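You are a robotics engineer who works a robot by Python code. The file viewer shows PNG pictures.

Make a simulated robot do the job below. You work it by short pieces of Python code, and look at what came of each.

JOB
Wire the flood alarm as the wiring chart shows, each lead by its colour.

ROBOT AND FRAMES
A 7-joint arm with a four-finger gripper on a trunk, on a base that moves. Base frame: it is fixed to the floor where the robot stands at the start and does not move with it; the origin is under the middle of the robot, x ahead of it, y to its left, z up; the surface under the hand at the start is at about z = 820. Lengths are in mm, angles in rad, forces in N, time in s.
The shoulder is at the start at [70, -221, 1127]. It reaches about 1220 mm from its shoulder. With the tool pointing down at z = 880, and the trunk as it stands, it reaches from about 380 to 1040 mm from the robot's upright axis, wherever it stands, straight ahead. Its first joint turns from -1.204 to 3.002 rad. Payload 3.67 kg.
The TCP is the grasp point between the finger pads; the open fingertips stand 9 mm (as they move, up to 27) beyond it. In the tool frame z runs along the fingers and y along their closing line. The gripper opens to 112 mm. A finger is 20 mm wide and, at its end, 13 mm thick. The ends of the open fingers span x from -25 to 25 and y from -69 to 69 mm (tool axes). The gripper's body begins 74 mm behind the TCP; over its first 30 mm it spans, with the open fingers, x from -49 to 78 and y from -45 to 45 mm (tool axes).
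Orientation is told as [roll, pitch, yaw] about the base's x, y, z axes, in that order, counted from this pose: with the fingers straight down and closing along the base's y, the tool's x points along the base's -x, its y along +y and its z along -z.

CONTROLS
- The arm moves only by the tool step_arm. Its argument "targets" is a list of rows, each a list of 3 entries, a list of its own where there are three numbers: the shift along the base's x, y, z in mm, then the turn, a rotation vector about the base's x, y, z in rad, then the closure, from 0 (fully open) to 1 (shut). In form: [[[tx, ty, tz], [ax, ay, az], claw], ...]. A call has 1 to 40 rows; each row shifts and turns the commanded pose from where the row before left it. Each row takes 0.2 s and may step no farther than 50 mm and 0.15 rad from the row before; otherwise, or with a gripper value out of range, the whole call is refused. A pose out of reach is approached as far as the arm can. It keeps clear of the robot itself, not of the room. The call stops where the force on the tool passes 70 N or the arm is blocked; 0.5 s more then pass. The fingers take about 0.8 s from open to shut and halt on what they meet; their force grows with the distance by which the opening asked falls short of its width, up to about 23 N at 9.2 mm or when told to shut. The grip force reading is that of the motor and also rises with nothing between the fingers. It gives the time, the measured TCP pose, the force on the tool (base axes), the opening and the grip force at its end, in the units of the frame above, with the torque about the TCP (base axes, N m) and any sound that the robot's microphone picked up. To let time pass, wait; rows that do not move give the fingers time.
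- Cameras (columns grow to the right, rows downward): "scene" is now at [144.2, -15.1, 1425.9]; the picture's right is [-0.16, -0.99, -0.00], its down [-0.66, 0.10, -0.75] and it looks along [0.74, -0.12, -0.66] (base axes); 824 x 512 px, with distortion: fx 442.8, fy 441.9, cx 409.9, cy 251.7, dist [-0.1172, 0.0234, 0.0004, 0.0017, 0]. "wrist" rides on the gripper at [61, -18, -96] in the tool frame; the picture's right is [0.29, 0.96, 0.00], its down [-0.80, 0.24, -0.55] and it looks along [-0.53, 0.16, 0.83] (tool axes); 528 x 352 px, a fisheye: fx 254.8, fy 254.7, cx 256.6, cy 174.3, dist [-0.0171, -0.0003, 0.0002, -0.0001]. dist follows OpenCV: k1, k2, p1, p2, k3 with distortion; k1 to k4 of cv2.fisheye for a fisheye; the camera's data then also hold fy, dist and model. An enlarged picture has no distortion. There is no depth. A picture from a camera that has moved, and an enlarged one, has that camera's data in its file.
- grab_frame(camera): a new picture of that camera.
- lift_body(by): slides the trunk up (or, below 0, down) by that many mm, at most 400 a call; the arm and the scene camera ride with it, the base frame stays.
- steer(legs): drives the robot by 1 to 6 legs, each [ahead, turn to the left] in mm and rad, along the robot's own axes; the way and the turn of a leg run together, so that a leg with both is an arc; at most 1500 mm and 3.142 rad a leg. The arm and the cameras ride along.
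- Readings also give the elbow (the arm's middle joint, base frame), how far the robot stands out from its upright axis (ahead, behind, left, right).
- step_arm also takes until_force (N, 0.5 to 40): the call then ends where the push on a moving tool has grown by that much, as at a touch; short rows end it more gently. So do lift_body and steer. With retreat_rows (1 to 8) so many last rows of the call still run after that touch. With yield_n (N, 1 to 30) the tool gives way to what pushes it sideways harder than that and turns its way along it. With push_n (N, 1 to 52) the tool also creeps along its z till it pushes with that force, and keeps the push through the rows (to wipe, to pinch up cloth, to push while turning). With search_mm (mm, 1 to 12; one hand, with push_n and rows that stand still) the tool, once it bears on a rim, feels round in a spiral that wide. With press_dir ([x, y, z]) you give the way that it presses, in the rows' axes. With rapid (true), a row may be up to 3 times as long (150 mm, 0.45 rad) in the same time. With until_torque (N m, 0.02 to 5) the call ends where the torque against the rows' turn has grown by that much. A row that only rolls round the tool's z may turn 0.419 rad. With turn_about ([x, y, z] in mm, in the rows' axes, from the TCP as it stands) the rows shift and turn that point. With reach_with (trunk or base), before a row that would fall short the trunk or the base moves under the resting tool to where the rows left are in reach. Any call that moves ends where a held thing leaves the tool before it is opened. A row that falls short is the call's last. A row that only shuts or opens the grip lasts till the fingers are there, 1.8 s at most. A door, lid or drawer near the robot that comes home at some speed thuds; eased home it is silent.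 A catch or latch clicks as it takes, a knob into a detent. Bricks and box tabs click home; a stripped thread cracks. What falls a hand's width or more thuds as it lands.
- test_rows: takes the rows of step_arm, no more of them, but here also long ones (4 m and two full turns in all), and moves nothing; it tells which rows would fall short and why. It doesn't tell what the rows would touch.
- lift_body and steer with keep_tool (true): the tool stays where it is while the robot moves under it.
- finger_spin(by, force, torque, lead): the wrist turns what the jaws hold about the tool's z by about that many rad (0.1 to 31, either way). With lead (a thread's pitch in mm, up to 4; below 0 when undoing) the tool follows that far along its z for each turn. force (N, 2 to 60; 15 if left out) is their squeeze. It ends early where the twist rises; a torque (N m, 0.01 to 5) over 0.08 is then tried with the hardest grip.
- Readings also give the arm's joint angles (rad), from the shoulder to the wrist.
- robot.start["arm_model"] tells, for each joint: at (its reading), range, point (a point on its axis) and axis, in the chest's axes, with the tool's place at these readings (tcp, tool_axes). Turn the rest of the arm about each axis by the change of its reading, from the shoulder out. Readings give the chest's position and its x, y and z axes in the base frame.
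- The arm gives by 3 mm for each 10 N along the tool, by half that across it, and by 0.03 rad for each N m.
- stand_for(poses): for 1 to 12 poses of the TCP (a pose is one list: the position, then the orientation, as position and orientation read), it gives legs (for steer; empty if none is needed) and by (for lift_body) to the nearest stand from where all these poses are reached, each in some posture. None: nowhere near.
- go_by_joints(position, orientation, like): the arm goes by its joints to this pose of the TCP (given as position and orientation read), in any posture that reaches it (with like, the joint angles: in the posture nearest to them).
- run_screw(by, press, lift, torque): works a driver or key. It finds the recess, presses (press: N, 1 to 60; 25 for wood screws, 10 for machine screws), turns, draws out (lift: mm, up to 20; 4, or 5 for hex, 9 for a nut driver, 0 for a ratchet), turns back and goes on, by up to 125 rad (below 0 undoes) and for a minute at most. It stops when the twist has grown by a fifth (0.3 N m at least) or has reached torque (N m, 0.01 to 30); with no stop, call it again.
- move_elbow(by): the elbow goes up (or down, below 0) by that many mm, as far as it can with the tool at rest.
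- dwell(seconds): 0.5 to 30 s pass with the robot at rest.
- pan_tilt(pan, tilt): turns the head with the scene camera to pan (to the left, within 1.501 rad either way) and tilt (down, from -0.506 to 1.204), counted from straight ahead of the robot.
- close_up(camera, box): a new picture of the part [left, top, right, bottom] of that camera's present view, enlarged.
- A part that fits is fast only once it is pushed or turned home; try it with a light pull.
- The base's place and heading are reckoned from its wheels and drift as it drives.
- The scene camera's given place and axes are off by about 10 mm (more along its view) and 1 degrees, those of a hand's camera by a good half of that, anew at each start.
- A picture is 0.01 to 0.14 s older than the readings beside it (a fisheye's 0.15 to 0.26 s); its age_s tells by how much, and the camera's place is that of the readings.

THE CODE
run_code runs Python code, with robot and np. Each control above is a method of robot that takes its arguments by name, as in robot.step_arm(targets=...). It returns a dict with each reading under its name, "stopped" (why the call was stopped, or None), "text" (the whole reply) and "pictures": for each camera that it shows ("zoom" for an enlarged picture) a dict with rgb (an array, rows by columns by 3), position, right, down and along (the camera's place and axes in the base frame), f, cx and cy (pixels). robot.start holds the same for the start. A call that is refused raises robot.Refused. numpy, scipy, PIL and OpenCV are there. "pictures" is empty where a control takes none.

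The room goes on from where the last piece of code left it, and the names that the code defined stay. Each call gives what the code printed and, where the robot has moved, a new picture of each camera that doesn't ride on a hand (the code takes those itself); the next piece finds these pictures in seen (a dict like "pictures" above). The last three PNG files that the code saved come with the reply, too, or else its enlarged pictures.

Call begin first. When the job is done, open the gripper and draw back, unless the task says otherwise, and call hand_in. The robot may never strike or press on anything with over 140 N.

Request:
begin()

```text
The code runs in /workdir/runs/start0.
time_s: 0.0
position: [635.4, -28.5, 1190.8]
orientation: [0.001, 0.0, 0.001]
ft_force: [0.1, -0.3, 0.4]
moment: [-0.02, 0.0, 0.01]
grip_width: 111.9
gripper_force: 0.1
joint angles: [2.894, -0.049, 0.347, 1.847, -0.045, -1.045, 0.372]
elbow: [231.1, -182.9, 1617.7]
trunk travel left (down, up): [-575.0, 265.0]
robot x, y, heading: [-2.7, -1.8, -0.004]
stands out: [699.0, 280.0, 300.0, 300.0]
chest position: [0.6, 0.1, 1126.9]
chest axes: [[1.0, 0.0, -0.0001], [0.0, 1.0, 0.0002], [0.0001, -0.0002, 1.0]]
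head pan, tilt: [-0.157, 0.724]
at 0 s; pictures: scene
```

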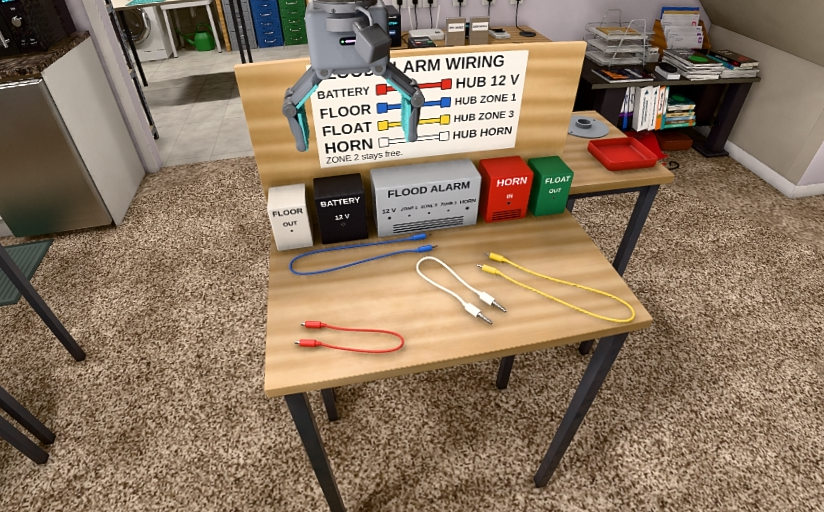

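```python
import json
print(robot.start.keys())
print(robot.start['arm_model'])
for k,v in robot.start['pictures'].items():
    print(k,{a:b for a,b in v.items() if a!='rgb'})
from PIL import Image
def save(p,name):
    Image.fromarray(np.asarray(p['rgb']).astype(np.uint8)).save(name)
r=robot.close_up(camera='scene',box=[260,140,430,260]); print(r['text']); save(r['pictures']['zoom'],'a.png')
print({a:b for a,b in r['pictures']['zoom'].items() if a!='rgb'})
r=robot.close_up(camera='scene',box=[410,130,590,250]); save(r['pictures']['zoom'],'b.png')
r=robot.grab_frame(camera='wrist'); save(r['pictures']['wrist'],'c.png')
print({a:b for a,b in r['pictures']['wrist'].items() if a!='rgb'})
```

```text
dict_keys(['stopped', 'text', 'time_s', 'position', 'orientation', 'ft_force', 'moment', 'grip_width', 'gripper_force', 'joint angles', 'elbow', 'trunk travel left (down, up)', 'robot x, y, heading', 'stands out', 'chest position', 'chest axes', 'head pan, tilt', 'pictures', 'arm_model'])
{'at': [2.89376, -0.04922, 0.34767, 1.84621, -0.04468, -1.04615, 0.37141], 'range': [[-1.15192, 2.96706], [-0.40143, 2.56563], [-2.56563, 2.56563], [0.03491, 2.51327], [-2.86234, 2.86234], [-2.00713, 2.00713], [-3.00197, 3.00197]], 'point': [[69.8, -136.0, 0.1], [69.8, -221.3, 0.1], [108.1, -213.5, 151.2], [230.4, -183.1, 494.6], [371.9, -129.7, 449.3], [635.2, -27.2, 285.8], [635.2, -27.3, 230.8]], 'axis': [[0.0, -1.0, 0.0002], [0.9695, 0.0, -0.2452], [0.2449, 0.0495, 0.9683], [-0.3417, 0.939, 0.0385], [0.8065, 0.314, -0.5009], [0.3629, -0.9318, 0.0002], [0.0001, -0.0002, -1.0]], 'slides': [False, False, False, False, False, False, False], 'tcp': [635.2, -27.3, 64.3], 'tool_axes': [[-1.0, 0.0, -0.0001], [0.0, 1.0, -0.0002], [0.0001, -0.0002, -1.0]]}
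scene {'position': array([ 144.2,  -15.1, 1425.9]), 'right': array([-1.558e-01, -9.878e-01, -2.000e-04]), 'down': array([-0.6552,  0.1035, -0.7483]), 'along': array([ 0.7392, -0.1165, -0.6633]), 'f': 442.8, 'cx': 409.9, 'cy': 251.7, 'fy': 441.9, 'dist': array([-0.1172,  0.0234,  0.0004,  0.0017,  0.    ]), 'model': 'radial', 'age_s': 0.111}
wrist {'position': array([ 574.5,  -46.8, 1286.8]), 'right': array([-2.873e-01,  9.579e-01,  6.000e-04]), 'down': array([0.7978, 0.2389, 0.5535]), 'along': array([ 0.5301,  0.1594, -0.8329]), 'f': 254.8, 'cx': 256.6, 'cy': 174.3, 'fy': 254.7, 'dist': array([-0.0171, -0.0003,  0.0002, -0.0001]), 'model': 'fisheye', 'age_s': 0.21}
4.15 times; it has an f, cx and cy of its own
{'position': array([ 144.2,  -15.1, 1425.9]), 'right': array([-1.558e-01, -9.878e-01, -2.000e-04]), 'down': array([-0.6552,  0.1035, -0.7483]), 'along': array([ 0.7392, -0.1165, -0.6633]), 'f': 1839.6, 'cx': 688.9, 'cy': 475.9, 'age_s': 0.111}
{'position': array([ 574.5,  -46.8, 1286.8]), 'right': array([-2.873e-01,  9.579e-01,  6.000e-04]), 'down': array([0.7978, 0.2389, 0.5535]), 'along': array([ 0.5301,  0.1594, -0.8329]), 'f': 254.8, 'cx': 256.6, 'cy': 174.3, 'fy': 254.7, 'dist': array([-0.0171, -0.0003,  0.0002, -0.0001]), 'model': 'fisheye', 'age_s': 0.21}
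at 0 s; pictures: a.png, b.png, c.png
```

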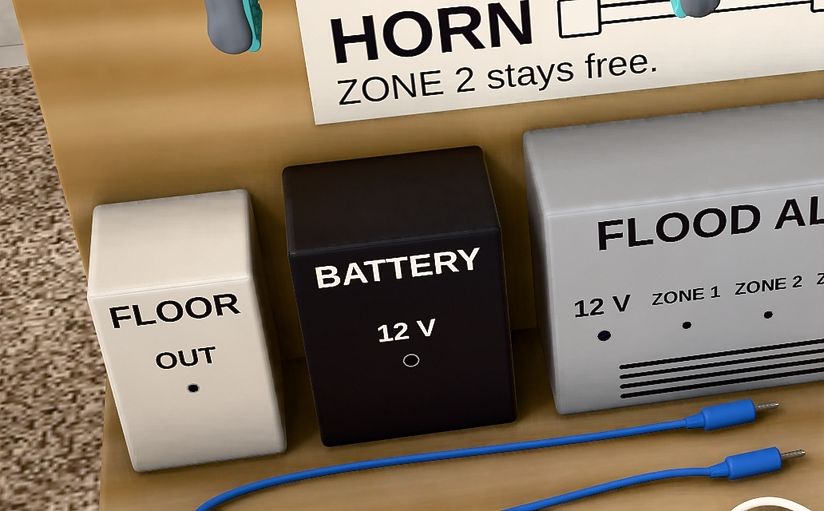

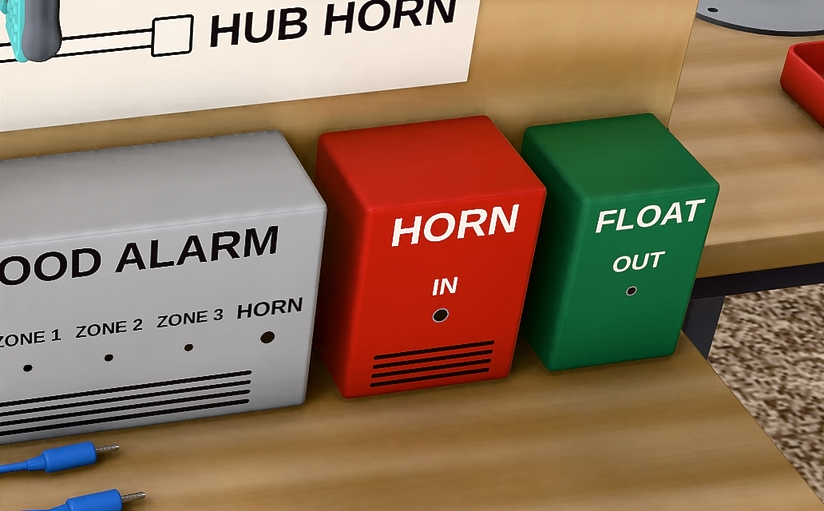

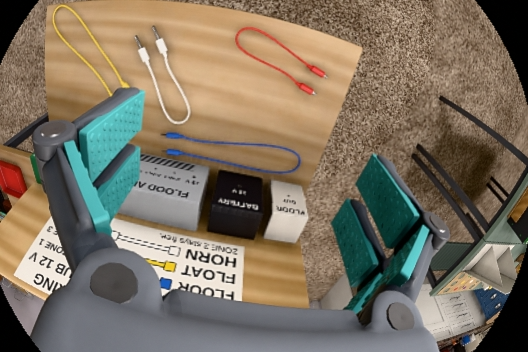

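```python
r=robot.close_up(camera='scene',box=[300,40,540,180]); save(r['pictures']['zoom'],'a.png')
r=robot.close_up(camera='scene',box=[400,220,540,335]); save(r['pictures']['zoom'],'b.png')
r=robot.close_up(camera='scene',box=[280,290,420,380]); save(r['pictures']['zoom'],'c.png')
```

```text
at 0 s; pictures: a.png, b.png, c.png
```

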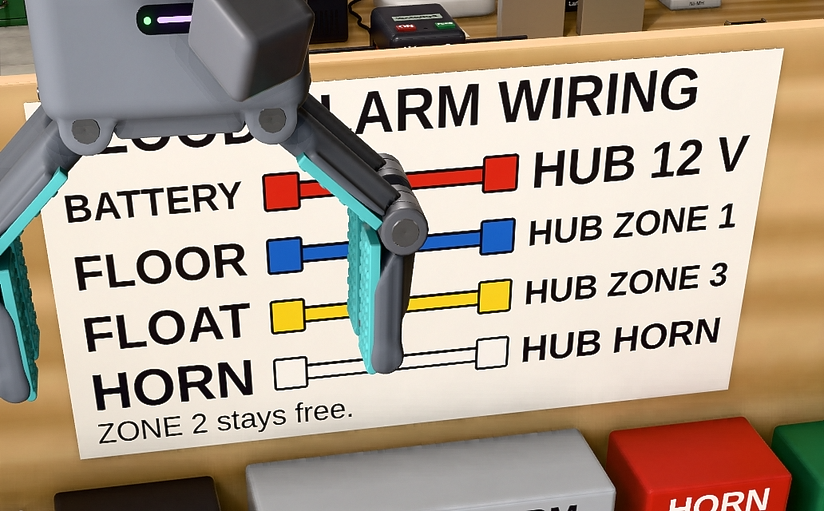

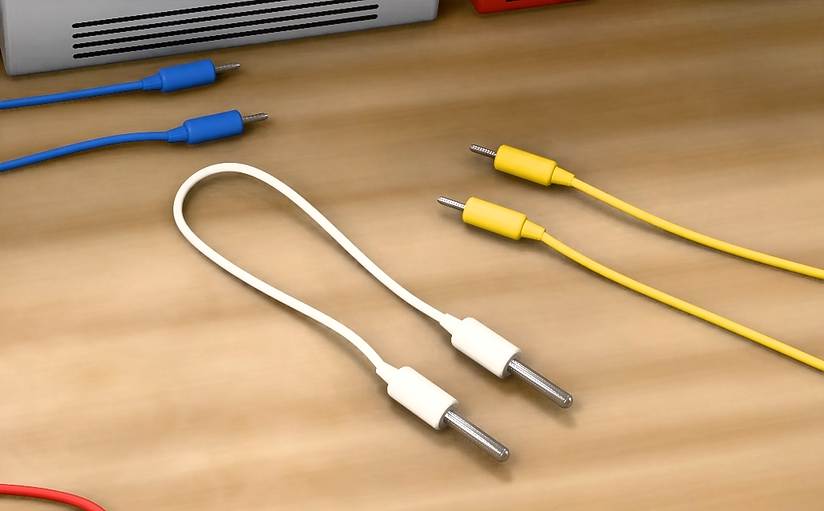

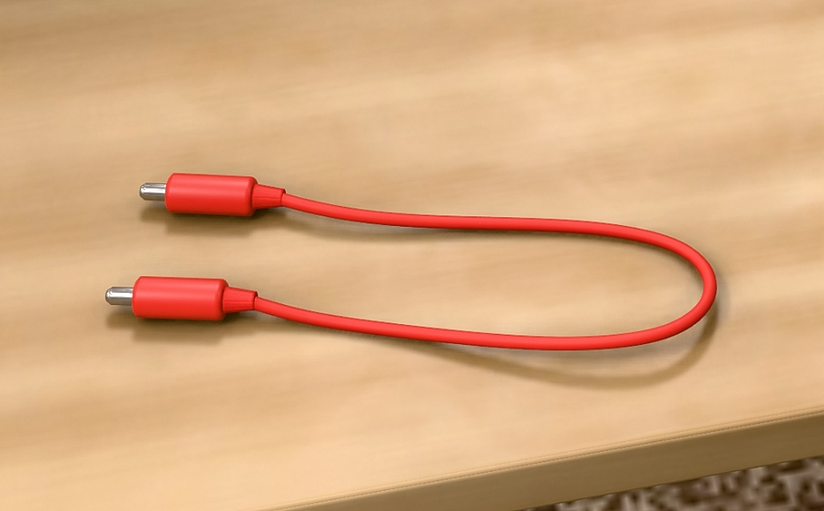

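```python
import cv2, time
from scipy.spatial.transform import Rotation as Rot
from scipy.optimize import least_squares
np.set_printoptions(precision=3,suppress=True,linewidth=160)
def camR(p): return np.stack([p['right'],p['down'],p['along']],1).astype(float)
def norm_xy(p,uv):
    uv=np.array(uv,float).reshape(-1,1,2)
    K=np.array([[p['f'],0,p['cx']],[0,p.get('fy',p['f']),p['cy']],[0,0,1]],float)
    if 'dist' not in p: d=(uv[:,0]-K[:2,2])/np.array([K[0,0],K[1,1]])
    elif p['model']=='fisheye': d=cv2.fisheye.undistortPoints(uv,K,np.array(p['dist'],float))[:,0]
    else: d=cv2.undistortPointsIter(uv,K,np.array(p['dist'],float),None,None,(3,50,1e-9))[:,0]
    return d
def ray(p,uv):
    d=norm_xy(p,uv)[0]; v=camR(p)@np.array([d[0],d[1],1]); return np.array(p['position'],float),v/np.linalg.norm(v)
def onplane(p,uv,z,ax=2):
    o,v=ray(p,uv); return o+v*(z-o[ax])/v[ax]
S0=robot.start['pictures']['scene']
for n,uv in dict(tFL=(265,389),tFR=(652,320),floorBL=(276,251),floorBR=(313,247),batBL=(322,244),batBR=(367,239),hubBL=(377,237),hubBR=(476,224),hornBL=(485,223),hornBR=(522,218),flBL=(533,216),flBR=(564,212)).items():
    print(n,onplane(S0,uv,820))
for n,uv in dict(red1=(313,324),red2=(308,343),blue1=(420,236),blue2=(425,248),w1=(486,298),w2=(472,309),y1=(497,257),y2=(490,269)).items():
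    print(n,onplane(S0,uv,826))
r=robot.close_up(camera='wrist',box=[20,60,200,260]); save(r['pictures']['zoom'],'a.png')
print({a:b for a,b in r['pictures']['zoom'].items() if a!='rgb'}, r['pictures']['zoom']['rgb'].shape)
```

```text
tFL [535.868 151.796 820.   ]
tFR [ 566.591 -525.207  820.   ]
floorBL [865.389 154.923 820.   ]
floorBR [865.987  77.4   820.   ]
batBL [872.797  58.429 820.   ]
batBR [874.204 -37.394 820.   ]
hubBL [877.519 -59.202 820.   ]
hubBR [ 888.507 -281.337  820.   ]
hornBL [ 888.954 -302.279  820.   ]
hornBR [ 894.116 -391.407  820.   ]
flBL [ 897.587 -419.364  820.   ]
flBR [ 901.62  -498.034  820.   ]
red1 [651.554  75.582 826.   ]
red2 [611.523  83.963 826.   ]
blue1 [ 859.248 -149.558  826.   ]
blue2 [ 819.273 -153.015  826.   ]
w1 [ 664.356 -238.232  826.   ]
w2 [ 642.613 -205.956  826.   ]
y1 [ 769.288 -291.921  826.   ]
y2 [ 737.59  -267.686  826.   ]
{'position': array([ 574.5,  -46.8, 1286.8]), 'right': array([-0.287,  0.958,  0.001]), 'down': array([0.798, 0.239, 0.553]), 'along': array([ 0.53 ,  0.159, -0.833]), 'f': 391.6, 'cx': 616.5, 'cy': 307.8, 'age_s': 0.21} (528, 528, 3)
at 0 s; pictures: a.png
```

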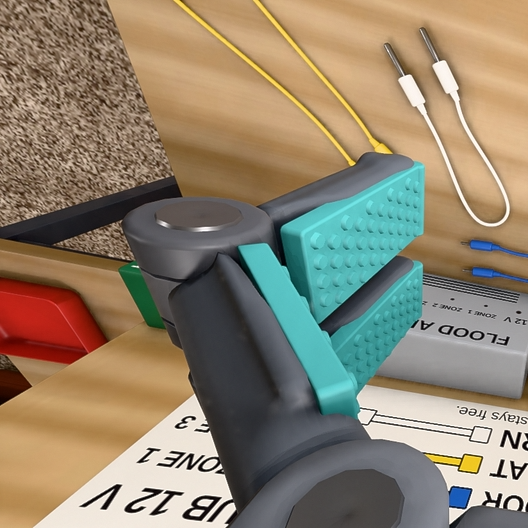

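```python
R0=np.diag([-1.,1,-1])
def o2R(o): return Rot.from_euler('xyz',o).as_matrix()@R0
def R2o(R): return Rot.from_matrix(R@R0).as_euler('xyz')
ST={'last':robot.start,'claw':0.0}
def upd(r):
    if 'position' in r: ST['last']=r
    return r
def cur():
    r=ST['last']; return np.array(r['position'],float),o2R(r['orientation'])
def brief(r):
    print('t',r.get('time_s'),'pos',np.array(r['position']),'ori',np.array(r['orientation']),'F',np.array(r['ft_force']),'M',np.array(r['moment']),'w',r['grip_width'],'gf',r['gripper_force'],'stop',r['stopped'])
def mkrows(dp,rv,claw,step=35,astep=0.12,nmin=1):
    n=int(max(nmin,np.ceil(np.linalg.norm(dp)/step),np.ceil(np.linalg.norm(rv)/astep)))
    return [[list(map(float,np.array(dp)/n)),list(map(float,np.array(rv)/n)),float(claw)] for i in range(n)]
def rows_to(pos,ori=None,claw=None,step=35,astep=0.12):
    p,R=cur()
    if claw is None: claw=ST['claw']
    Rt=R if ori is None else (o2R(ori) if np.ndim(ori)==1 else ori)
    rv=Rot.from_matrix(Rt@R.T).as_rotvec()
    return mkrows(np.array(pos,float)-p,rv,claw,step,astep)
def run(rows,quiet=False,**kw):
    for i in range(0,len(rows),40):
        r=upd(robot.step_arm(targets=rows[i:i+40],**kw))
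        ST['claw']=rows[min(i+39,len(rows)-1)][2]
        if r['stopped']: break
    if not quiet: brief(r)
    return r
def goto(pos,ori=None,claw=None,step=35,astep=0.12,quiet=False,**kw):
    return run(rows_to(pos,ori,claw,step,astep),quiet,**kw)
def shift(dp,rv=(0,0,0),claw=None,step=35,astep=0.12,quiet=False,nmin=1,**kw):
    if claw is None: claw=ST['claw']
    return run(mkrows(np.array(dp,float),np.array(rv,float),claw,step,astep,nmin),quiet,**kw)
def zoom(cam,box,name=None):
    r=robot.close_up(camera=cam,box=[float(b) for b in box]); p=r['pictures']['zoom']
    if name: save(p,name)
    return p
def grab(cam,name=None):
    r=robot.grab_frame(camera=cam); p=r['pictures'][cam]
    if name: save(p,name)
    return p
print(robot.test_rows(targets=rows_to([720,-170,960],[0,-0.5,0]))['text'])
r=goto([720,-170,960],[0,-0.5,0]); print(r['text']); print(r.keys())
r=robot.grab_frame(camera='wrist'); print(r.keys(), r['text']); save(r['pictures']['wrist'],'a.png')
```

```text
every row is in reach
t 2.5 pos [ 721.4 -169.2  958.6] ori [ 0.003 -0.503 -0.005] F [-0.5 -0.3 -0.3] M [-0.01 -0.01  0.  ] w 111.9 gf 0.0 stop None
time_s: 2.5
position: [721.4, -169.2, 958.6]
orientation: [0.003, -0.503, -0.005]
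ft_force: [-0.5, -0.3, -0.3]
moment: [-0.01, -0.01, 0.0]
grip_width: 111.9
gripper_force: 0.0
joint angles: [2.627, -0.093, 0.054, 2.136, -0.201, 0.014, 0.312]
elbow: [354.1, -170.5, 1562.3]
joints allow a turn about the tool's z of: [4.538, -2.793]
trunk travel left (down, up): [-575.0, 265.0]
robot x, y, heading: [-2.7, -1.8, -0.004]
stands out: [748.0, 280.0, 300.0, 300.0]
chest position: [0.9, 0.2, 1126.9]
chest axes: [[1.0, 0.0, -0.0005], [0.0, 1.0, 0.0001], [0.0005, -0.0001, 1.0]]
head pan, tilt: [-0.157, 0.724]
dict_keys(['stopped', 'text', 'time_s', 'position', 'orientation', 'ft_force', 'moment', 'grip_width', 'gripper_force', 'joint angles', 'elbow', "joints allow a turn about the tool's z of", 'trunk travel left (down, up)', 'robot x, y, heading', 'stands out', 'chest position', 'chest axes', 'head pan, tilt', 'pictures'])
dict_keys(['stopped', 'text', 'taken', 'pictures']) taken
at 3 s; pictures: scene, a.png
```

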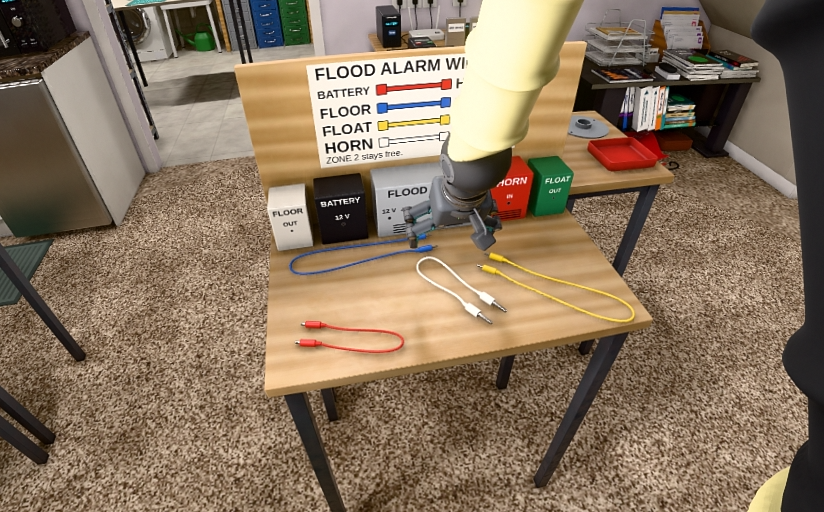

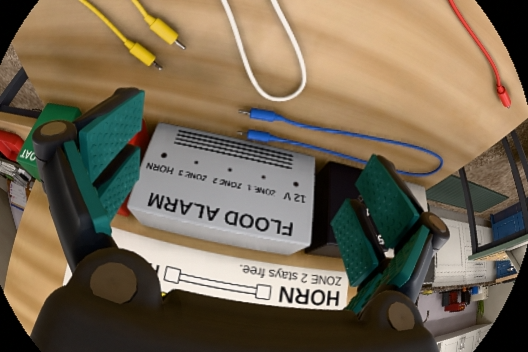

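```python
CAL={'wrist':np.zeros(6),'scene':np.zeros(6)}
def campose(p,d=None):
    if d is None: d=CAL[p['cam']] if 'cam' in p else np.zeros(6)
    R=camR(p); U,_,Vt=np.linalg.svd(R); R=U@Vt
    return np.array(p['position'],float)+R@d[:3], R@Rot.from_rotvec(d[3:]).as_matrix()
def proj(p,X,d=None):
    o,R=campose(p,d); Xc=(np.atleast_2d(np.array(X,float))-o)@R
    f=p['f']; fy=p.get('fy',f)
    if 'dist' not in p: xy=Xc[:,:2]/Xc[:,2:]
    elif p['model']=='fisheye':
        rr=np.linalg.norm(Xc[:,:2],axis=1); th=np.arctan2(rr,Xc[:,2]); k=p['dist']
        td=th*(1+k[0]*th**2+k[1]*th**4+k[2]*th**6+k[3]*th**8); xy=Xc[:,:2]*(td/np.maximum(rr,1e-9))[:,None]
    else:
        x,y=(Xc[:,:2]/Xc[:,2:]).T; k1,k2,p1,p2,k3=p['dist']; r2=x*x+y*y; s=1+k1*r2+k2*r2**2+k3*r2**3
        xy=np.stack([x*s+2*p1*x*y+p2*(r2+2*x*x),y*s+p1*(r2+2*y*y)+2*p2*x*y],1)
    out=xy*np.array([f,fy])+np.array([p['cx'],p['cy']])
    return out[0] if np.ndim(X)==1 else out
def ray(p,uv,d=None):
    n=norm_xy(p,uv)[0]; o,R=campose(p,d); v=R@np.array([n[0],n[1],1]); return o,v/np.linalg.norm(v)
def tri(obs):
    A=np.zeros((3,3)); b=np.zeros(3); rs=[]
    for p,uv in obs:
        o,v=ray(p,uv); M=np.eye(3)-np.outer(v,v); A+=M; b+=M@o; rs.append((o,M))
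    X=np.linalg.solve(A,b); return X,np.array([np.linalg.norm(M@(X-o)) for o,M in rs])
def zoom(cam,box,name=None):
    r=robot.close_up(camera=cam,box=[float(b) for b in box]); p=r['pictures']['zoom']; p['cam']=cam; p['tcp']=cur()
    if name: save(p,name)
    return p
def grab(cam,name=None):
    r=robot.grab_frame(camera=cam); p=r['pictures'][cam]; p['cam']=cam; p['tcp']=cur()
    if name: save(p,name)
    return p
def look(cam,X,half=44,name=None,full=None):
    if full is None: full=grab(cam)
    H,W=full['rgb'].shape[:2]; u,v=proj(full,X)
    hx=half; hy=half*H/W
    u=np.clip(u,hx,W-hx); v=np.clip(v,hy,H-hy)
    return zoom(cam,[u-hx,v-hy,u+hx,v+hy],name)
S0['cam']='scene'
W1=grab('wrist')
sc=dict(v12=(389.5,218),z1=(409,216),z2=(429,214),z3=(449,211),hh=(468,208))
wr=dict(v12=(296,184),z1=(263,177),z2=(230,170),z3=(196,162),hh=(164,155))
J={}
for k in sc:
    J[k],e=tri([(S0,sc[k]),(W1,wr[k])]); print(k,J[k],e)
p=look('wrist',J['z2'],90,'a.png'); print(p['rgb'].shape,p['f'])
p=look('wrist',J['z2'],44,'b.png'); print(p['rgb'].shape,p['f'])
```

```text
v12 [880.136 -88.856 869.556] [3.221 3.221]
z1 [ 879.247 -130.418  871.077] [3.815 3.815]
z2 [ 866.559 -170.605  880.098] [3.326 3.326]
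z3 [ 855.48  -208.912  888.811] [1.007 1.007]
hh [ 853.105 -245.595  892.435] [1.765 1.765]
(528, 528, 3) 688.2
(528, 528, 3) 1487.4
at 3 s; pictures: a.png, b.png
```

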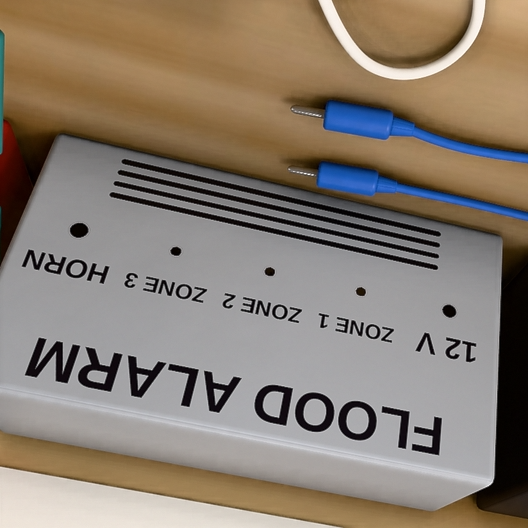

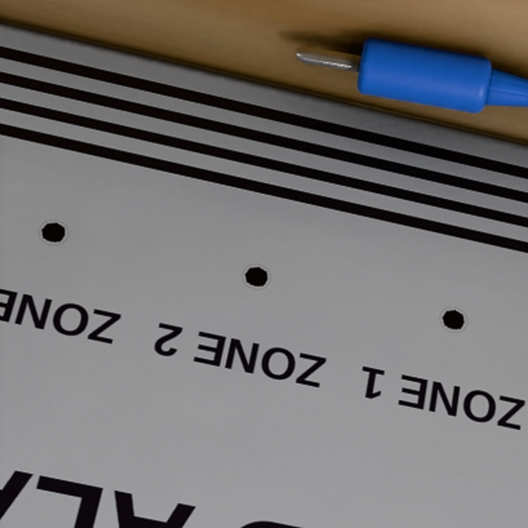

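```python
def onface(p,uv):
    o,v=ray(p,uv); n=np.array([1,0.045,0]); c=n@np.array([882,-170,0]); return o+v*(c-n@o)/(n@v)
sc.update(floor=(292,230.5),bat=(343,224),horn=(509,203),flt=(553,198.5))
for k in wr: J[k]=onface(W1,wr[k]); print(k,J[k],onface(S0,sc[k]))
for k in ['floor','bat','horn','flt']: J[k]=onface(S0,sc[k]); print(k,J[k])
DIA=dict(v12=5.8,z1=3.8,z2=3.8,z3=3.8,hh=6.6,floor=3.8,bat=5.8,horn=6.6,flt=3.8)
def findhole(p,k,maxd=12):
    # returns subpixel centre of hole k in zoom picture p
    uv=proj(p,J[k]); o,R=campose(p); dist=(J[k]-o)@R[:,2]; s=p['f']/dist
    rgb=np.asarray(p['rgb']).astype(np.float32); g=cv2.GaussianBlur(rgb.max(2),(0,0),0.8)
    H,W=g.shape
    if not(8<uv[0]<W-8 and 8<uv[1]<H-8): return None
    rad=DIA[k]*s/2; best=None
    w=int(maxd*s+3*rad); x0=int(max(0,uv[0]-w)); y0=int(max(0,uv[1]-w)); sub=g[y0:int(uv[1]+w),x0:int(uv[0]+w)]
    if k=='bat':
        lo=np.median(sub); th=lo+max(12,0.5*lo); m=(sub>th).astype(np.uint8)
    else:
        th=0.5*np.median(sub)+0.5*np.percentile(sub,0.2); m=(sub<th).astype(np.uint8)
    cs,_=cv2.findContours(m,cv2.RETR_EXTERNAL,cv2.CHAIN_APPROX_NONE)
    for c in cs:
        if len(c)<8: continue
        (cx,cy),(a,b),ang=cv2.fitEllipse(c); A=cv2.contourArea(c)
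        mx=max(a,b)
        if not(0.65*2*rad<mx<(1.9 if k=='bat' else 1.5)*2*rad) or min(a,b)<0.35*mx: continue
        if abs(A/(np.pi*a*b/4)-1)>0.12: continue
        mm=np.zeros_like(m); cv2.drawContours(mm,[c],-1,1,-1)
        if k!='bat' and (m*mm).sum()<0.93*mm.sum(): continue
        ys,xs=np.nonzero(mm); c2=np.array([xs.mean()+x0,ys.mean()+y0]); d=np.linalg.norm(c2-uv)/s
        if d<maxd and (best is None or d<best[0]): best=(d,c2,mx/s)
    return best
OBS=[]
def montage(tiles,name,cols=6,size=140):
    if not tiles: return
    tiles=[cv2.resize(t,(size,size)) for t in tiles]
    while len(tiles)%cols: tiles.append(np.zeros_like(tiles[0]))
    Image.fromarray(np.vstack([np.hstack(tiles[i:i+cols]) for i in range(0,len(tiles),cols)])).save(name)
def crop(p,uv,h,label=''):
    im=np.asarray(p['rgb']).astype(np.uint8)
    t=cv2.getRectSubPix(im,(2*h+1,2*h+1),(float(uv[0]),float(uv[1]))); t=cv2.resize(t,(141,141))
    cv2.drawMarker(t,(70,70),(255,0,255),cv2.MARKER_CROSS,7,1); cv2.putText(t,label,(2,12),0,0.45,(0,255,255),1); return t
VIEW=[0]
def observe(cam,keys,tiles,half=44,maxd=12):
    full=grab(cam); H,W=full['rgb'].shape[:2]; VIEW[0]+=1
    for k in keys:
        o,R=campose(full)
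        if (J[k]-o)@R[:,2]<30: continue
        u,v=proj(full,J[k])
        if not(30<u<W-30 and 15<v<H-15): continue
        try: p=look(cam,J[k],half,full=full)
        except robot.Refused as e: print(e); continue
        b=findhole(p,k,maxd)
        if b:
            q={a:x for a,x in p.items() if a!='rgb'}
            OBS.append(dict(k=k,p=q,uv=b[1],view=VIEW[0])); tiles.append(crop(p,b[1],45,f'{len(OBS)-1} {k} {b[2]:.1f}'))
tiles=[]
observe('wrist',list(J),tiles)
for pos,ori in [([760,-170,920],[0,-0.7,0]),([770,-100,930],[0,-0.5,-0.6]),([770,-240,930],[0,-0.5,0.4])]:
    goto(pos,ori); robot.dwell(seconds=0.5); upd(robot.dwell(seconds=0.5)); observe('wrist',list(J),tiles)
montage(tiles,'a.png'); grab('wrist','b.png')
```

```text
v12 [878.457 -91.256 873.898] [878.298 -87.741 867.156]
z1 [ 880.303 -132.288  874.378] [ 880.162 -129.164  866.091]
z2 [ 882.075 -171.669  874.86 ] [ 882.103 -172.287  864.894]
z3 [ 883.906 -212.366  874.368] [ 884.069 -215.978  866.396]
hh [ 885.686 -251.902  874.607] [ 885.962 -258.035  868.29 ]
floor [869.242 113.503 866.642]
bat [873.933   9.266 866.665]
horn [ 890.171 -351.582  868.619]
flt [ 894.921 -457.13   866.815]
t 4.1 pos [ 760.7 -169.1  922.2] ori [-0.008 -0.696  0.006] F [-0.1  1.1 -0.2] M [-0.01  0.    0.02] w 111.9 gf 0.0 stop None
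t 9.3 pos [ 767.2 -100.   929.7] ori [ 0.004 -0.499 -0.607] F [-0.1  0.4  0.2] M [ 0.03  0.03 -0.01] w 111.9 gf 0.1 stop None
t 13.3 pos [ 770.8 -242.   929.3] ori [ 0.001 -0.502  0.404] F [-0.3 -0.4  0.6] M [ 0.   -0.05  0.  ] w 111.9 gf 0.2 stop None
at 14 s; pictures: scene, a.png, b.png
```

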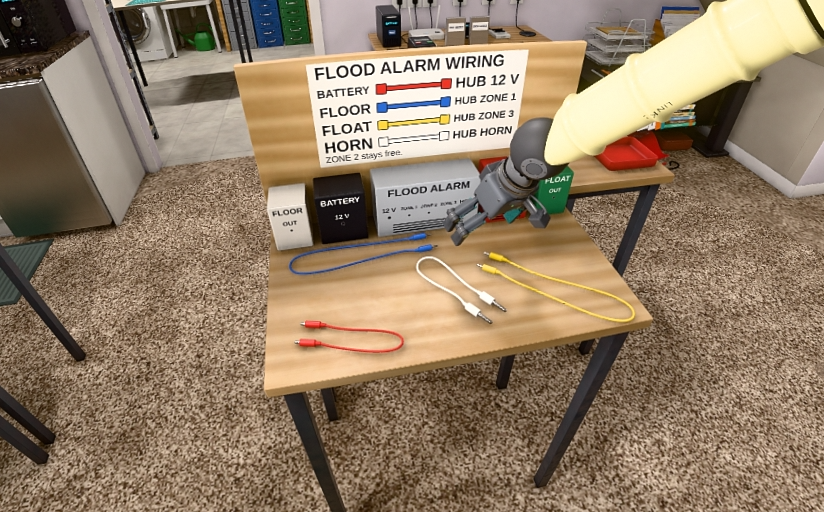

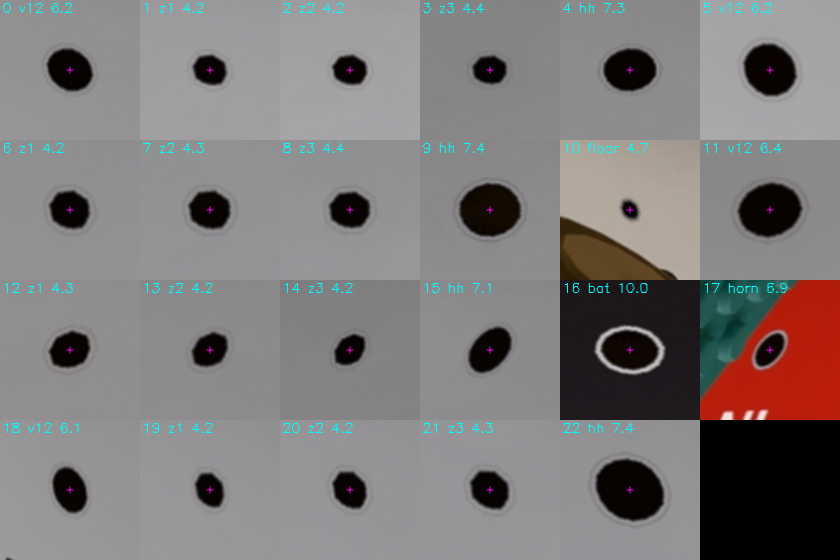

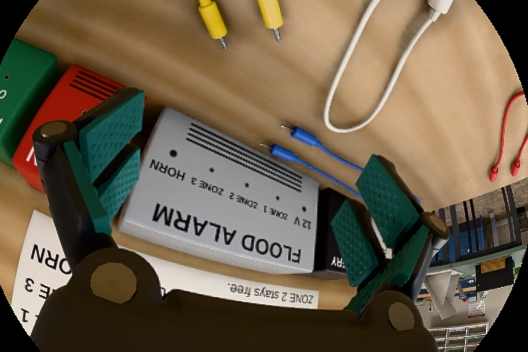

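```python
def settle(s=0.6): return upd(robot.dwell(seconds=s))
tiles=[]
poses=[([780,-350,925],[0,-0.6,0.0]),([780,-450,925],[0,-0.6,0.2]),([770,-400,930],[0.3,-0.5,-0.5]),([780,-300,930],[-0.3,-0.4,-0.3]),
([740,-170,930],[0,-0.15,0.0]),([760,-20,925],[0,-0.6,0.0]),([760,100,925],[0,-0.6,-0.2]),([760,60,930],[-0.3,-0.5,0.5]),([760,-40,930],[0.35,-0.4,0.3]),([700,-170,930],[0,-0.9,0.0])]
for pos,ori in poses:
    t=robot.test_rows(targets=rows_to(pos,ori))['text']
    if 'every row' not in t: print(pos,t); continue
    r=goto(pos,ori)
    if r['stopped']: break
    settle(); observe('wrist',list(J),tiles)
montage(tiles,'a.png',cols=9,size=110)
```

```text
t 16.3 pos [ 780.8 -349.3  926. ] ori [ 0.    -0.597 -0.004] F [-0.2  0.2 -0.3] M [ 0.02 -0.02 -0.01] w 111.9 gf 0.0 stop None
t 18.2 pos [ 780.3 -447.5  925. ] ori [-0.001 -0.599  0.2  ] F [-0.4 -0.6 -0.4] M [-0.02  0.01  0.  ] w 111.9 gf 0.1 stop None
t 20.4 pos [ 767.9 -401.9  927.9] ori [ 0.295 -0.502 -0.494] F [ 0.3 -0.1 -0.2] M [-0.01  0.01 -0.03] w 111.9 gf 0.1 stop None
t 22.5 pos [ 779.4 -298.9  931.1] ori [-0.301 -0.402 -0.301] F [-0.1  0.3 -0.9] M [-0.02 -0.04  0.  ] w 111.9 gf 0.1 stop None
t 24.5 pos [ 742.3 -170.8  933. ] ori [ 0.003 -0.15  -0.003] F [-0.5 -0.6 -0.2] M [0.01 0.   0.  ] w 111.9 gf 0.0 stop None
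t 26.6 pos [759.4 -18.9 923.3] ori [-0.011 -0.601  0.006] F [-0.7  1.  -0.4] M [-0.03 -0.08  0.01] w 111.9 gf 0.1 stop None
t 29.1 pos [761.4  99.9 926.2] ori [-0.001 -0.602 -0.204] F [0.2 0.2 0.5] M [ 0.01  0.02 -0.02] w 111.9 gf 0.0 stop None
t 31.9 pos [758.8  58.2 930.3] ori [-0.289 -0.498  0.497] F [ 0.6 -0.5  0.9] M [0.03 0.   0.01] w 111.9 gf 0.2 stop None
t 34.0 pos [759.2 -39.  929.9] ori [ 0.343 -0.405  0.302] F [ 0.3 -0.2 -0.1] M [ 0.    0.03 -0.01] w 111.9 gf 0.1 stop None
t 36.7 pos [ 700.4 -168.3  930.1] ori [ 0.    -0.897  0.   ] F [0.1 1.1 0.2] M [-0.02  0.01 -0.04] w 111.9 gf 0.0 stop None
at 37 s; pictures: scene, a.png
```

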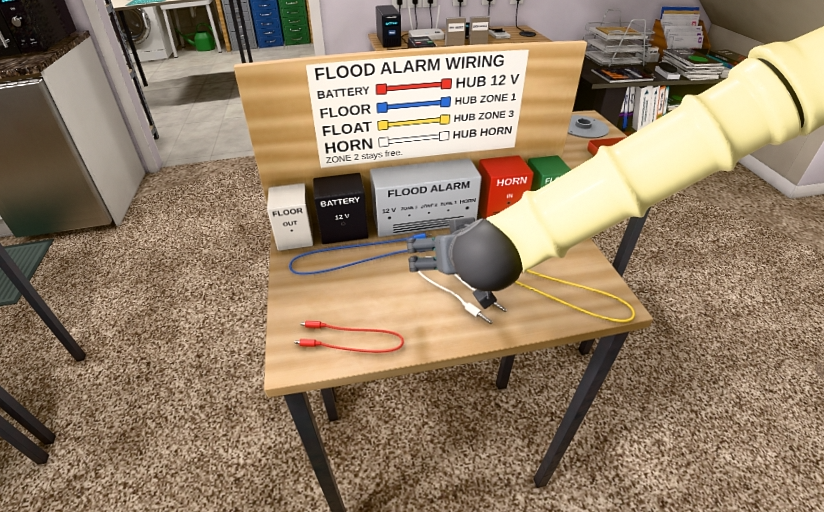

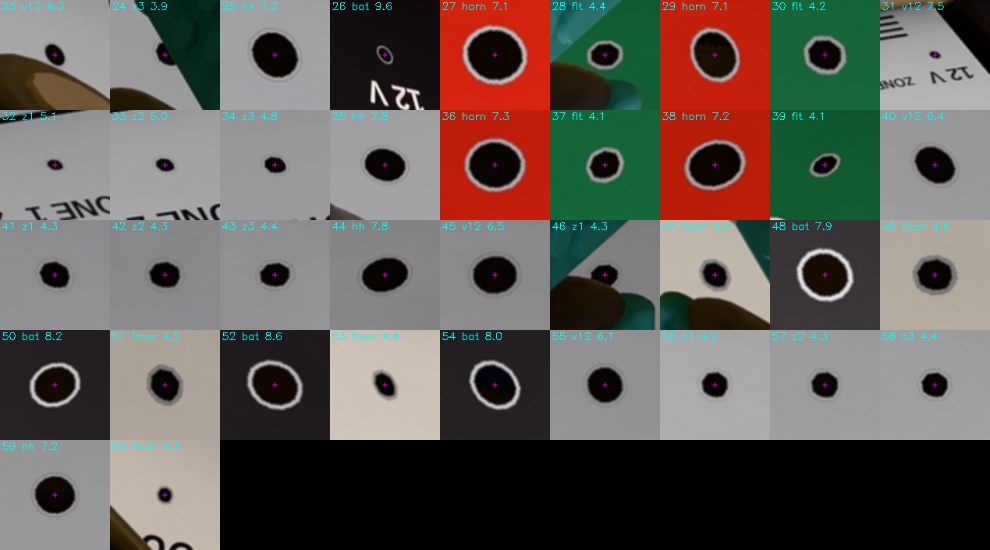

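```python
BAD={24,46}
goto([700,-170,1100],[0,0,0]); settle()
tiles=[]; observe('scene',list(J),tiles,half=68,maxd=14); montage(tiles,'a.png',cols=9,size=110)
def BA(perview=True,sp=0.4,sa=0.002,cams=('wrist','scene')):
    keys=list(J); ob=[o for i,o in enumerate(OBS) if i not in BAD and o['p']['cam'] in cams]
    views=sorted({o['view'] for o in ob if o['p']['cam']=='wrist'}); vi={v:i for i,v in enumerate(views)}
    x0=np.concatenate([CAL['wrist'],CAL['scene']]+[J[k] for k in keys]+([np.zeros(6*len(views))] if perview else []))
    n0=12+3*len(keys)
    def res(x,full=True):
        out=[]
        for o in ob:
            p=o['p']; d=x[:6].copy() if p['cam']=='wrist' else x[6:12]
            if perview and p['cam']=='wrist': d=d+x[n0+6*vi[o['view']]:n0+6*vi[o['view']]+6]
            i=keys.index(o['k']); X=x[12+3*i:15+3*i]
            dist=abs((X-p['position'])@p['along'])
            e=(proj(p,X,d)-o['uv'])/p['f']*dist
            out.append(e/(0.1+0.0005*dist) if full else e)
        if not full: return np.array(out)
        out=list(np.concatenate(out))+list(x[:3]/5)+list(x[3:6]/0.01)+list(x[6:9]/10)+list(x[9:12]/0.017)
        if perview: out+=list((x[n0:].reshape(-1,6)/np.array([sp]*3+[sa]*3)).ravel())
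        return np.array(out)
    s=least_squares(res,x0,x_scale='jac'); x=s.x
    cov=np.linalg.pinv(s.jac.T@s.jac); sd=np.sqrt(np.diag(cov))
    e=res(x,False); print('rms mm',np.sqrt((e**2).mean()),'max',np.abs(e).max())
    print('wrist',x[:6],sd[:6]); print('scene',x[6:12],sd[6:12])
    for i,k in enumerate(keys): print(k,x[12+3*i:15+3*i],sd[12+3*i:15+3*i])
    if perview: print(x[n0:].reshape(-1,6)*[1,1,1,1000,1000,1000])
    return x,keys,e
x,keys,e=BA(False); x,keys,e=BA(True)
```

```text
t 39.4 pos [ 698.8 -170.  1100.4] ori [ 0.006 -0.001 -0.001] F [ 0.2 -0.7 -1.1] M [-0.01  0.02  0.  ] w 111.9 gf 0.0 stop None
rms mm 0.5241996992410416 max 1.718262637539676
wrist [ 5.414 -2.3    0.105 -0.013 -0.01  -0.001] [0.239 0.368 0.158 0.001 0.001 0.   ]
scene [ 5.3   -3.787  8.774  0.005 -0.011  0.001] [4.682 8.327 1.647 0.009 0.005 0.002]
v12 [886.527 -84.692 870.95 ] [0.186 0.203 0.251]
z1 [ 888.348 -126.627  870.96 ] [0.216 0.213 0.253]
z2 [ 890.408 -168.369  870.961] [0.215 0.204 0.251]
z3 [ 892.688 -210.159  870.879] [0.221 0.197 0.251]
hh [ 894.806 -251.953  870.96 ] [0.215 0.192 0.252]
floor [877.037 116.421 870.352] [0.28  0.252 0.272]
bat [882.046  11.579 870.363] [0.222 0.186 0.259]
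horn [ 899.363 -345.572  871.189] [0.243 0.214 0.266]
flt [ 905.582 -452.53   870.837] [0.373 0.226 0.281]
rms mm 0.0750411096747894 max 0.4089818204497224
wrist [ 4.455 -1.392 -0.579 -0.007 -0.01  -0.001] [0.769 0.909 0.614 0.003 0.002 0.001]
scene [ 0.277 -3.122  9.675  0.005 -0.005  0.002] [5.075 8.331 2.187 0.009 0.005 0.002]
v12 [886.569 -85.246 870.086] [0.622 0.725 0.859]
z1 [ 888.517 -127.18   870.188] [0.606 0.743 0.858]
z2 [ 890.481 -169.061  870.254] [0.592 0.746 0.858]
z3 [ 892.678 -210.951  870.233] [0.6   0.741 0.862]
hh [ 894.754 -252.83   870.33 ] [0.62  0.731 0.871]
floor [876.715 115.32  869.821] [0.997 0.774 0.952]
bat [881.925  10.586 869.948] [0.767 0.68  0.868]
horn [ 899.456 -346.816  870.377] [0.79  0.745 0.915]
flt [ 904.857 -453.935  870.4  ] [1.037 0.743 0.981]
[[ 0.235 -0.046 -0.673  0.327  1.194  0.743]
 [-0.01   0.112  0.253 -0.869  0.101  0.455]
 [ 0.167  0.187 -0.145 -1.496  1.286 -0.618]
 [ 0.293  0.092  0.245 -0.075  1.517 -0.524]
 [-0.01  -0.093  0.057  0.626 -0.328  0.078]
 [-0.16   0.153 -0.062 -0.996 -0.962 -0.079]
 [-0.263  0.043  0.348 -0.304 -2.308  0.706]
 [ 0.072 -0.269 -0.025  1.754  0.159 -0.004]
 [ 0.067 -0.208  0.134  1.542  0.647  0.17 ]
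 [ 0.195 -0.369 -0.236  2.368  1.581 -0.97 ]
 [-0.045  0.5    0.014 -3.103 -0.254 -0.483]
 [-0.164 -0.291 -0.004  1.819 -1.107  0.341]
 [-0.466 -0.119 -0.038  0.668 -3.342  0.504]
 [ 0.117  0.298  0.131 -2.531  1.436 -0.348]]
at 40 s; pictures: scene, a.png
```

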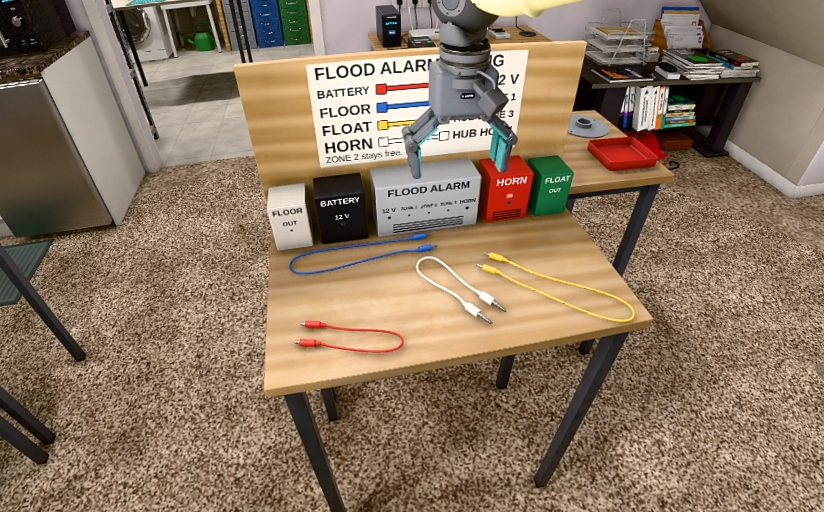

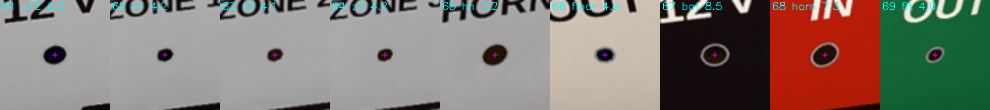

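```python
CAL['wrist']=x[:6].copy(); CAL['scene']=x[6:12].copy()
for i,k in enumerate(keys): J[k]=x[12+3*i:15+3*i].copy()
YAW=0.0494; NX=np.array([np.cos(YAW),np.sin(YAW),0]); NY=np.array([-np.sin(YAW),np.cos(YAW),0])
for k in J: print(k,J[k]@NX,J[k]@NY,J[k][2])
goto([600,-100,1100],[0,0,1.45],claw=0.0)
r=shift([0,0,0],claw=0.9,nmin=3); settle()
P1=look('scene',cur()[0]+[0,0,60],110,'a.png')
grab('wrist','b.png')
```

```text
v12 881.2783921777949 -128.92084049309798 870.0858876067994
z1 881.1532467434408 -170.89940748803585 870.1880500074096
z2 881.0460254215067 -212.8267849588835 870.2535547961054
z3 881.1721960347593 -254.77436052679354 870.2330630159629
hh 881.1778416945742 -296.70402153829735 870.3301710198278
floor 881.3404386306345 71.88689467151023 869.821009929217
bat 881.3721521059974 -32.976768690934186 869.9483340106276
horn 881.232526556237 -390.80828347474807 870.3768592884244
flt 881.3373793157258 -498.0633005912409 870.3999364824789
t 43.5 pos [ 614.6 -111.3 1102.9] ori [-0.003 -0.002  1.238] F [-0.2  0.4 -0.8] M [-0.01 -0.02  0.04] w 111.9 gf 0.1 stop None
t 45.0 pos [ 614.  -110.8 1101.1] ori [-0.001 -0.003  1.238] F [ 1.1 -0.6  0. ] M [-0.03  0.   -0.05] w 11.4 gf 0.1 stop None
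at 46 s; pictures: scene, a.png, b.png
```

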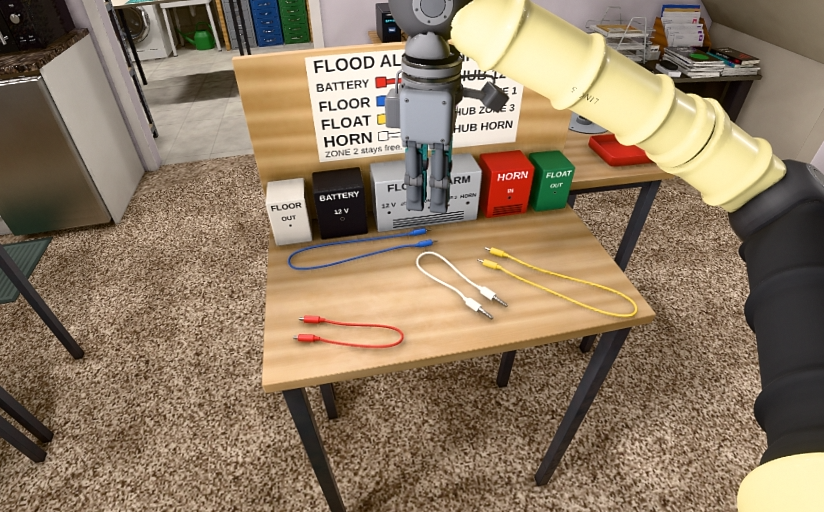

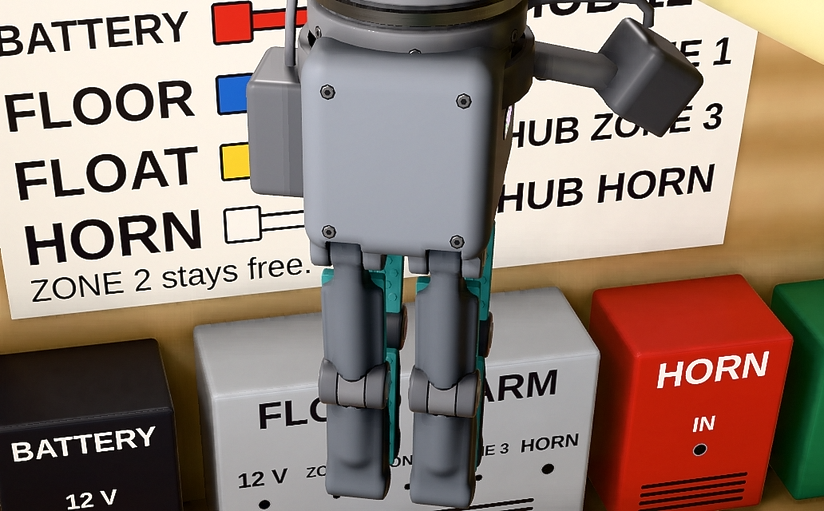

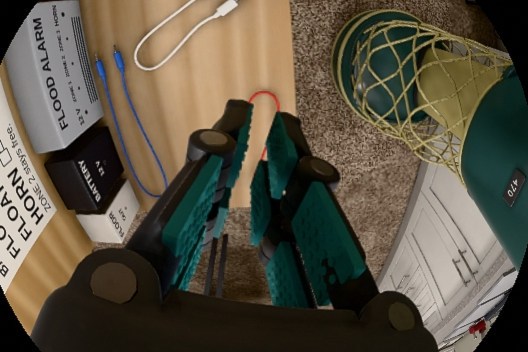

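```python
print(ST['last']['text'])
def t2b(p,Xt):
    o,R=p['tcp']; return o+np.array(Xt,float)@R.T
def b2t(p,X):
    o,R=p['tcp']; return (np.array(X,float)-o)@R
def draw(p,polys,name=None,col=(255,0,255),im=None,dots=False):
    if im is None: im=np.ascontiguousarray(np.asarray(p['rgb']).astype(np.uint8)).copy()
    for P in polys:
        uv=proj(p,np.atleast_2d(P))
        if len(uv)==1 or dots:
            for q in uv: cv2.drawMarker(im,tuple(int(round(a)) for a in q),col,cv2.MARKER_CROSS,9,1)
        else: cv2.polylines(im,[np.round(uv*8).astype(np.int32)],False,col,1,cv2.LINE_AA,3)
    if name: Image.fromarray(im).save(name)
    return im
def fingerpolys(p,hw,zt=27,z0=-20):
    out=[]
    for s in (-1,1):
        for a,b in ((-25,-5),(5,25)):
            out.append(t2b(p,[[a,s*hw,z0],[a,s*hw,zt],[b,s*hw,zt],[b,s*hw,z0]]))
    return out
p=look('scene',t2b({'tcp':cur()},[0,0,10]),68); draw(p,fingerpolys(p,5.7),'a.png')
p=look('wrist',t2b({'tcp':cur()},[0,0,15]),66); draw(p,fingerpolys(p,5.7),'b.png')
```

```text
time_s: 45.5
position: [614.1, -110.8, 1101.1]
orientation: [-0.001, -0.003, 1.238]
ft_force: [0.0, -0.2, 0.2]
mean force: [0.16, -0.17, 0.12]
moment: [-0.03, 0.0, -0.01]
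grip_width: 11.4
gripper_force: 0.1
joint angles: [1.532, 0.691, 2.066, 2.026, 1.759, 2.004, -3.011]
elbow: [491.6, -527.6, 1112.5]
trunk travel left (down, up): [-561.0, 279.0]
robot x, y, heading: [-2.7, -1.8, -0.004]
stands out: [666.0, 280.0, 300.0, 620.0]
chest position: [0.4, -0.1, 1113.5]
chest axes: [[1.0, 0.0, -0.0002], [0.0, 1.0, 0.0004], [0.0002, -0.0004, 1.0]]
head pan, tilt: [-0.157, 0.724]
at 46 s; pictures: a.png, b.png
```

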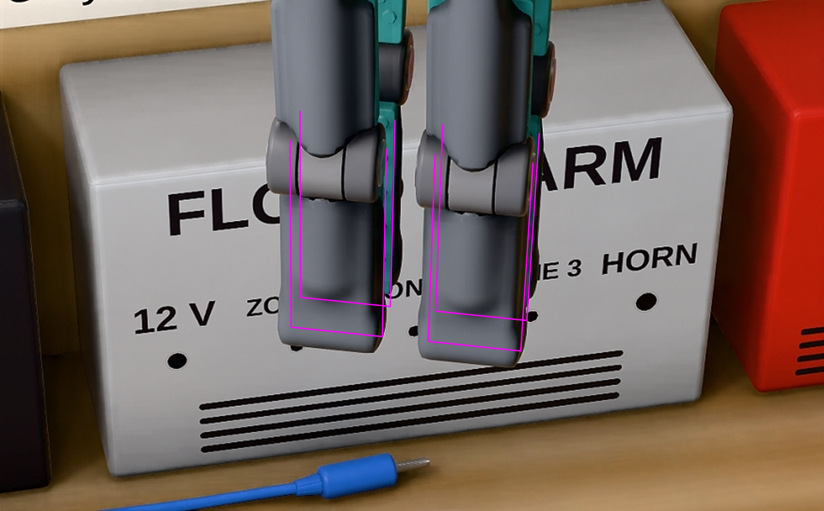

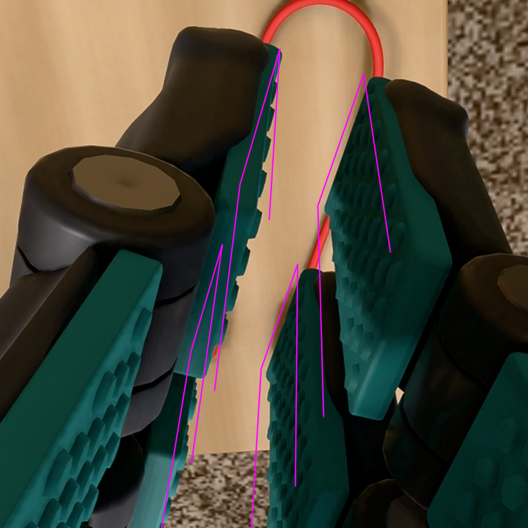

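```python
Q0=list(robot.start['joint angles'])
goto([600,-100,1130],[0,0,0.3])
try:
    r=upd(robot.go_by_joints(position=[620,-60,1160],orientation=[0,0,0],like=Q0)); print(r['text'])
except robot.Refused as e: print('refused',e)
def onface(p,uv,off=0):
    o,v=ray(p,uv); return o+v*(881.25+off-NX@o)/(NX@v)
for n,uv in dict(hubTL=(374,181),hubTR=(480,171),batTL=(316,198),floorTL=(269,208),hornTL=(490,173),flTL=(541,171),hubBL=(377,237),hubBR=(476,224),floorBL=(276,251),floorBR=(313,247),batBL=(322,244),batBR=(367,239),hornBL=(485,223),hornBR=(522,218),flBL=(533,216),flBR=(564,212)).items():
    print(n,onface(S0,uv))
print(onplane(S0,(371,170),935))
```

```text
t 47.7 pos [ 600.7 -100.6 1129.7] ori [-0.002 -0.002  0.301] F [0.5 0.  0.6] M [-0.01 -0.01 -0.02] w 11.4 gf 0.1 stop None
time_s: 53.2
position: [619.1, -59.9, 1160.4]
orientation: [0.0, -0.003, 0.005]
ft_force: [-0.8, 0.4, 0.4]
moment: [0.03, 0.02, 0.0]
grip_width: 11.4
gripper_force: 0.1
joint angles: [2.899, 0.03, 0.353, 1.927, -0.133, -0.997, 0.405]
elbow: [227.2, -221.9, 1608.5]
trunk travel left (down, up): [-561.0, 279.0]
robot x, y, heading: [-2.7, -1.8, -0.004]
stands out: [685.0, 280.0, 300.0, 301.0]
chest position: [0.3, 0.1, 1113.7]
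chest axes: [[1.0, 0.0, -0.0001], [0.0, 1.0, 0.0003], [0.0001, -0.0003, 1.0]]
head pan, tilt: [-0.157, 0.724]
hubTL [885.205 -58.226 963.851]
hubTR [ 895.808 -272.676  959.533]
batTL [879.545  56.255 941.154]
floorTL [874.996 148.259 931.896]
hornTL [ 896.9   -294.769  952.218]
flTL [ 902.546 -408.964  943.819]
hubBL [885.131 -56.735 824.053]
hubBR [ 896.027 -277.122  823.762]
floorBL [874.596 156.364 823.072]
floorBR [878.393  79.564 820.296]
batBL [879.361  59.987 825.105]
batBR [884.064 -35.142 822.245]
hornBL [ 897.065 -298.109  823.252]
hornBR [ 901.416 -386.124  823.752]
flBL [ 902.73  -412.684  825.42 ]
flBR [ 906.565 -490.261  825.432]
[976.146 -58.502 935.   ]
at 53 s; pictures: scene
```

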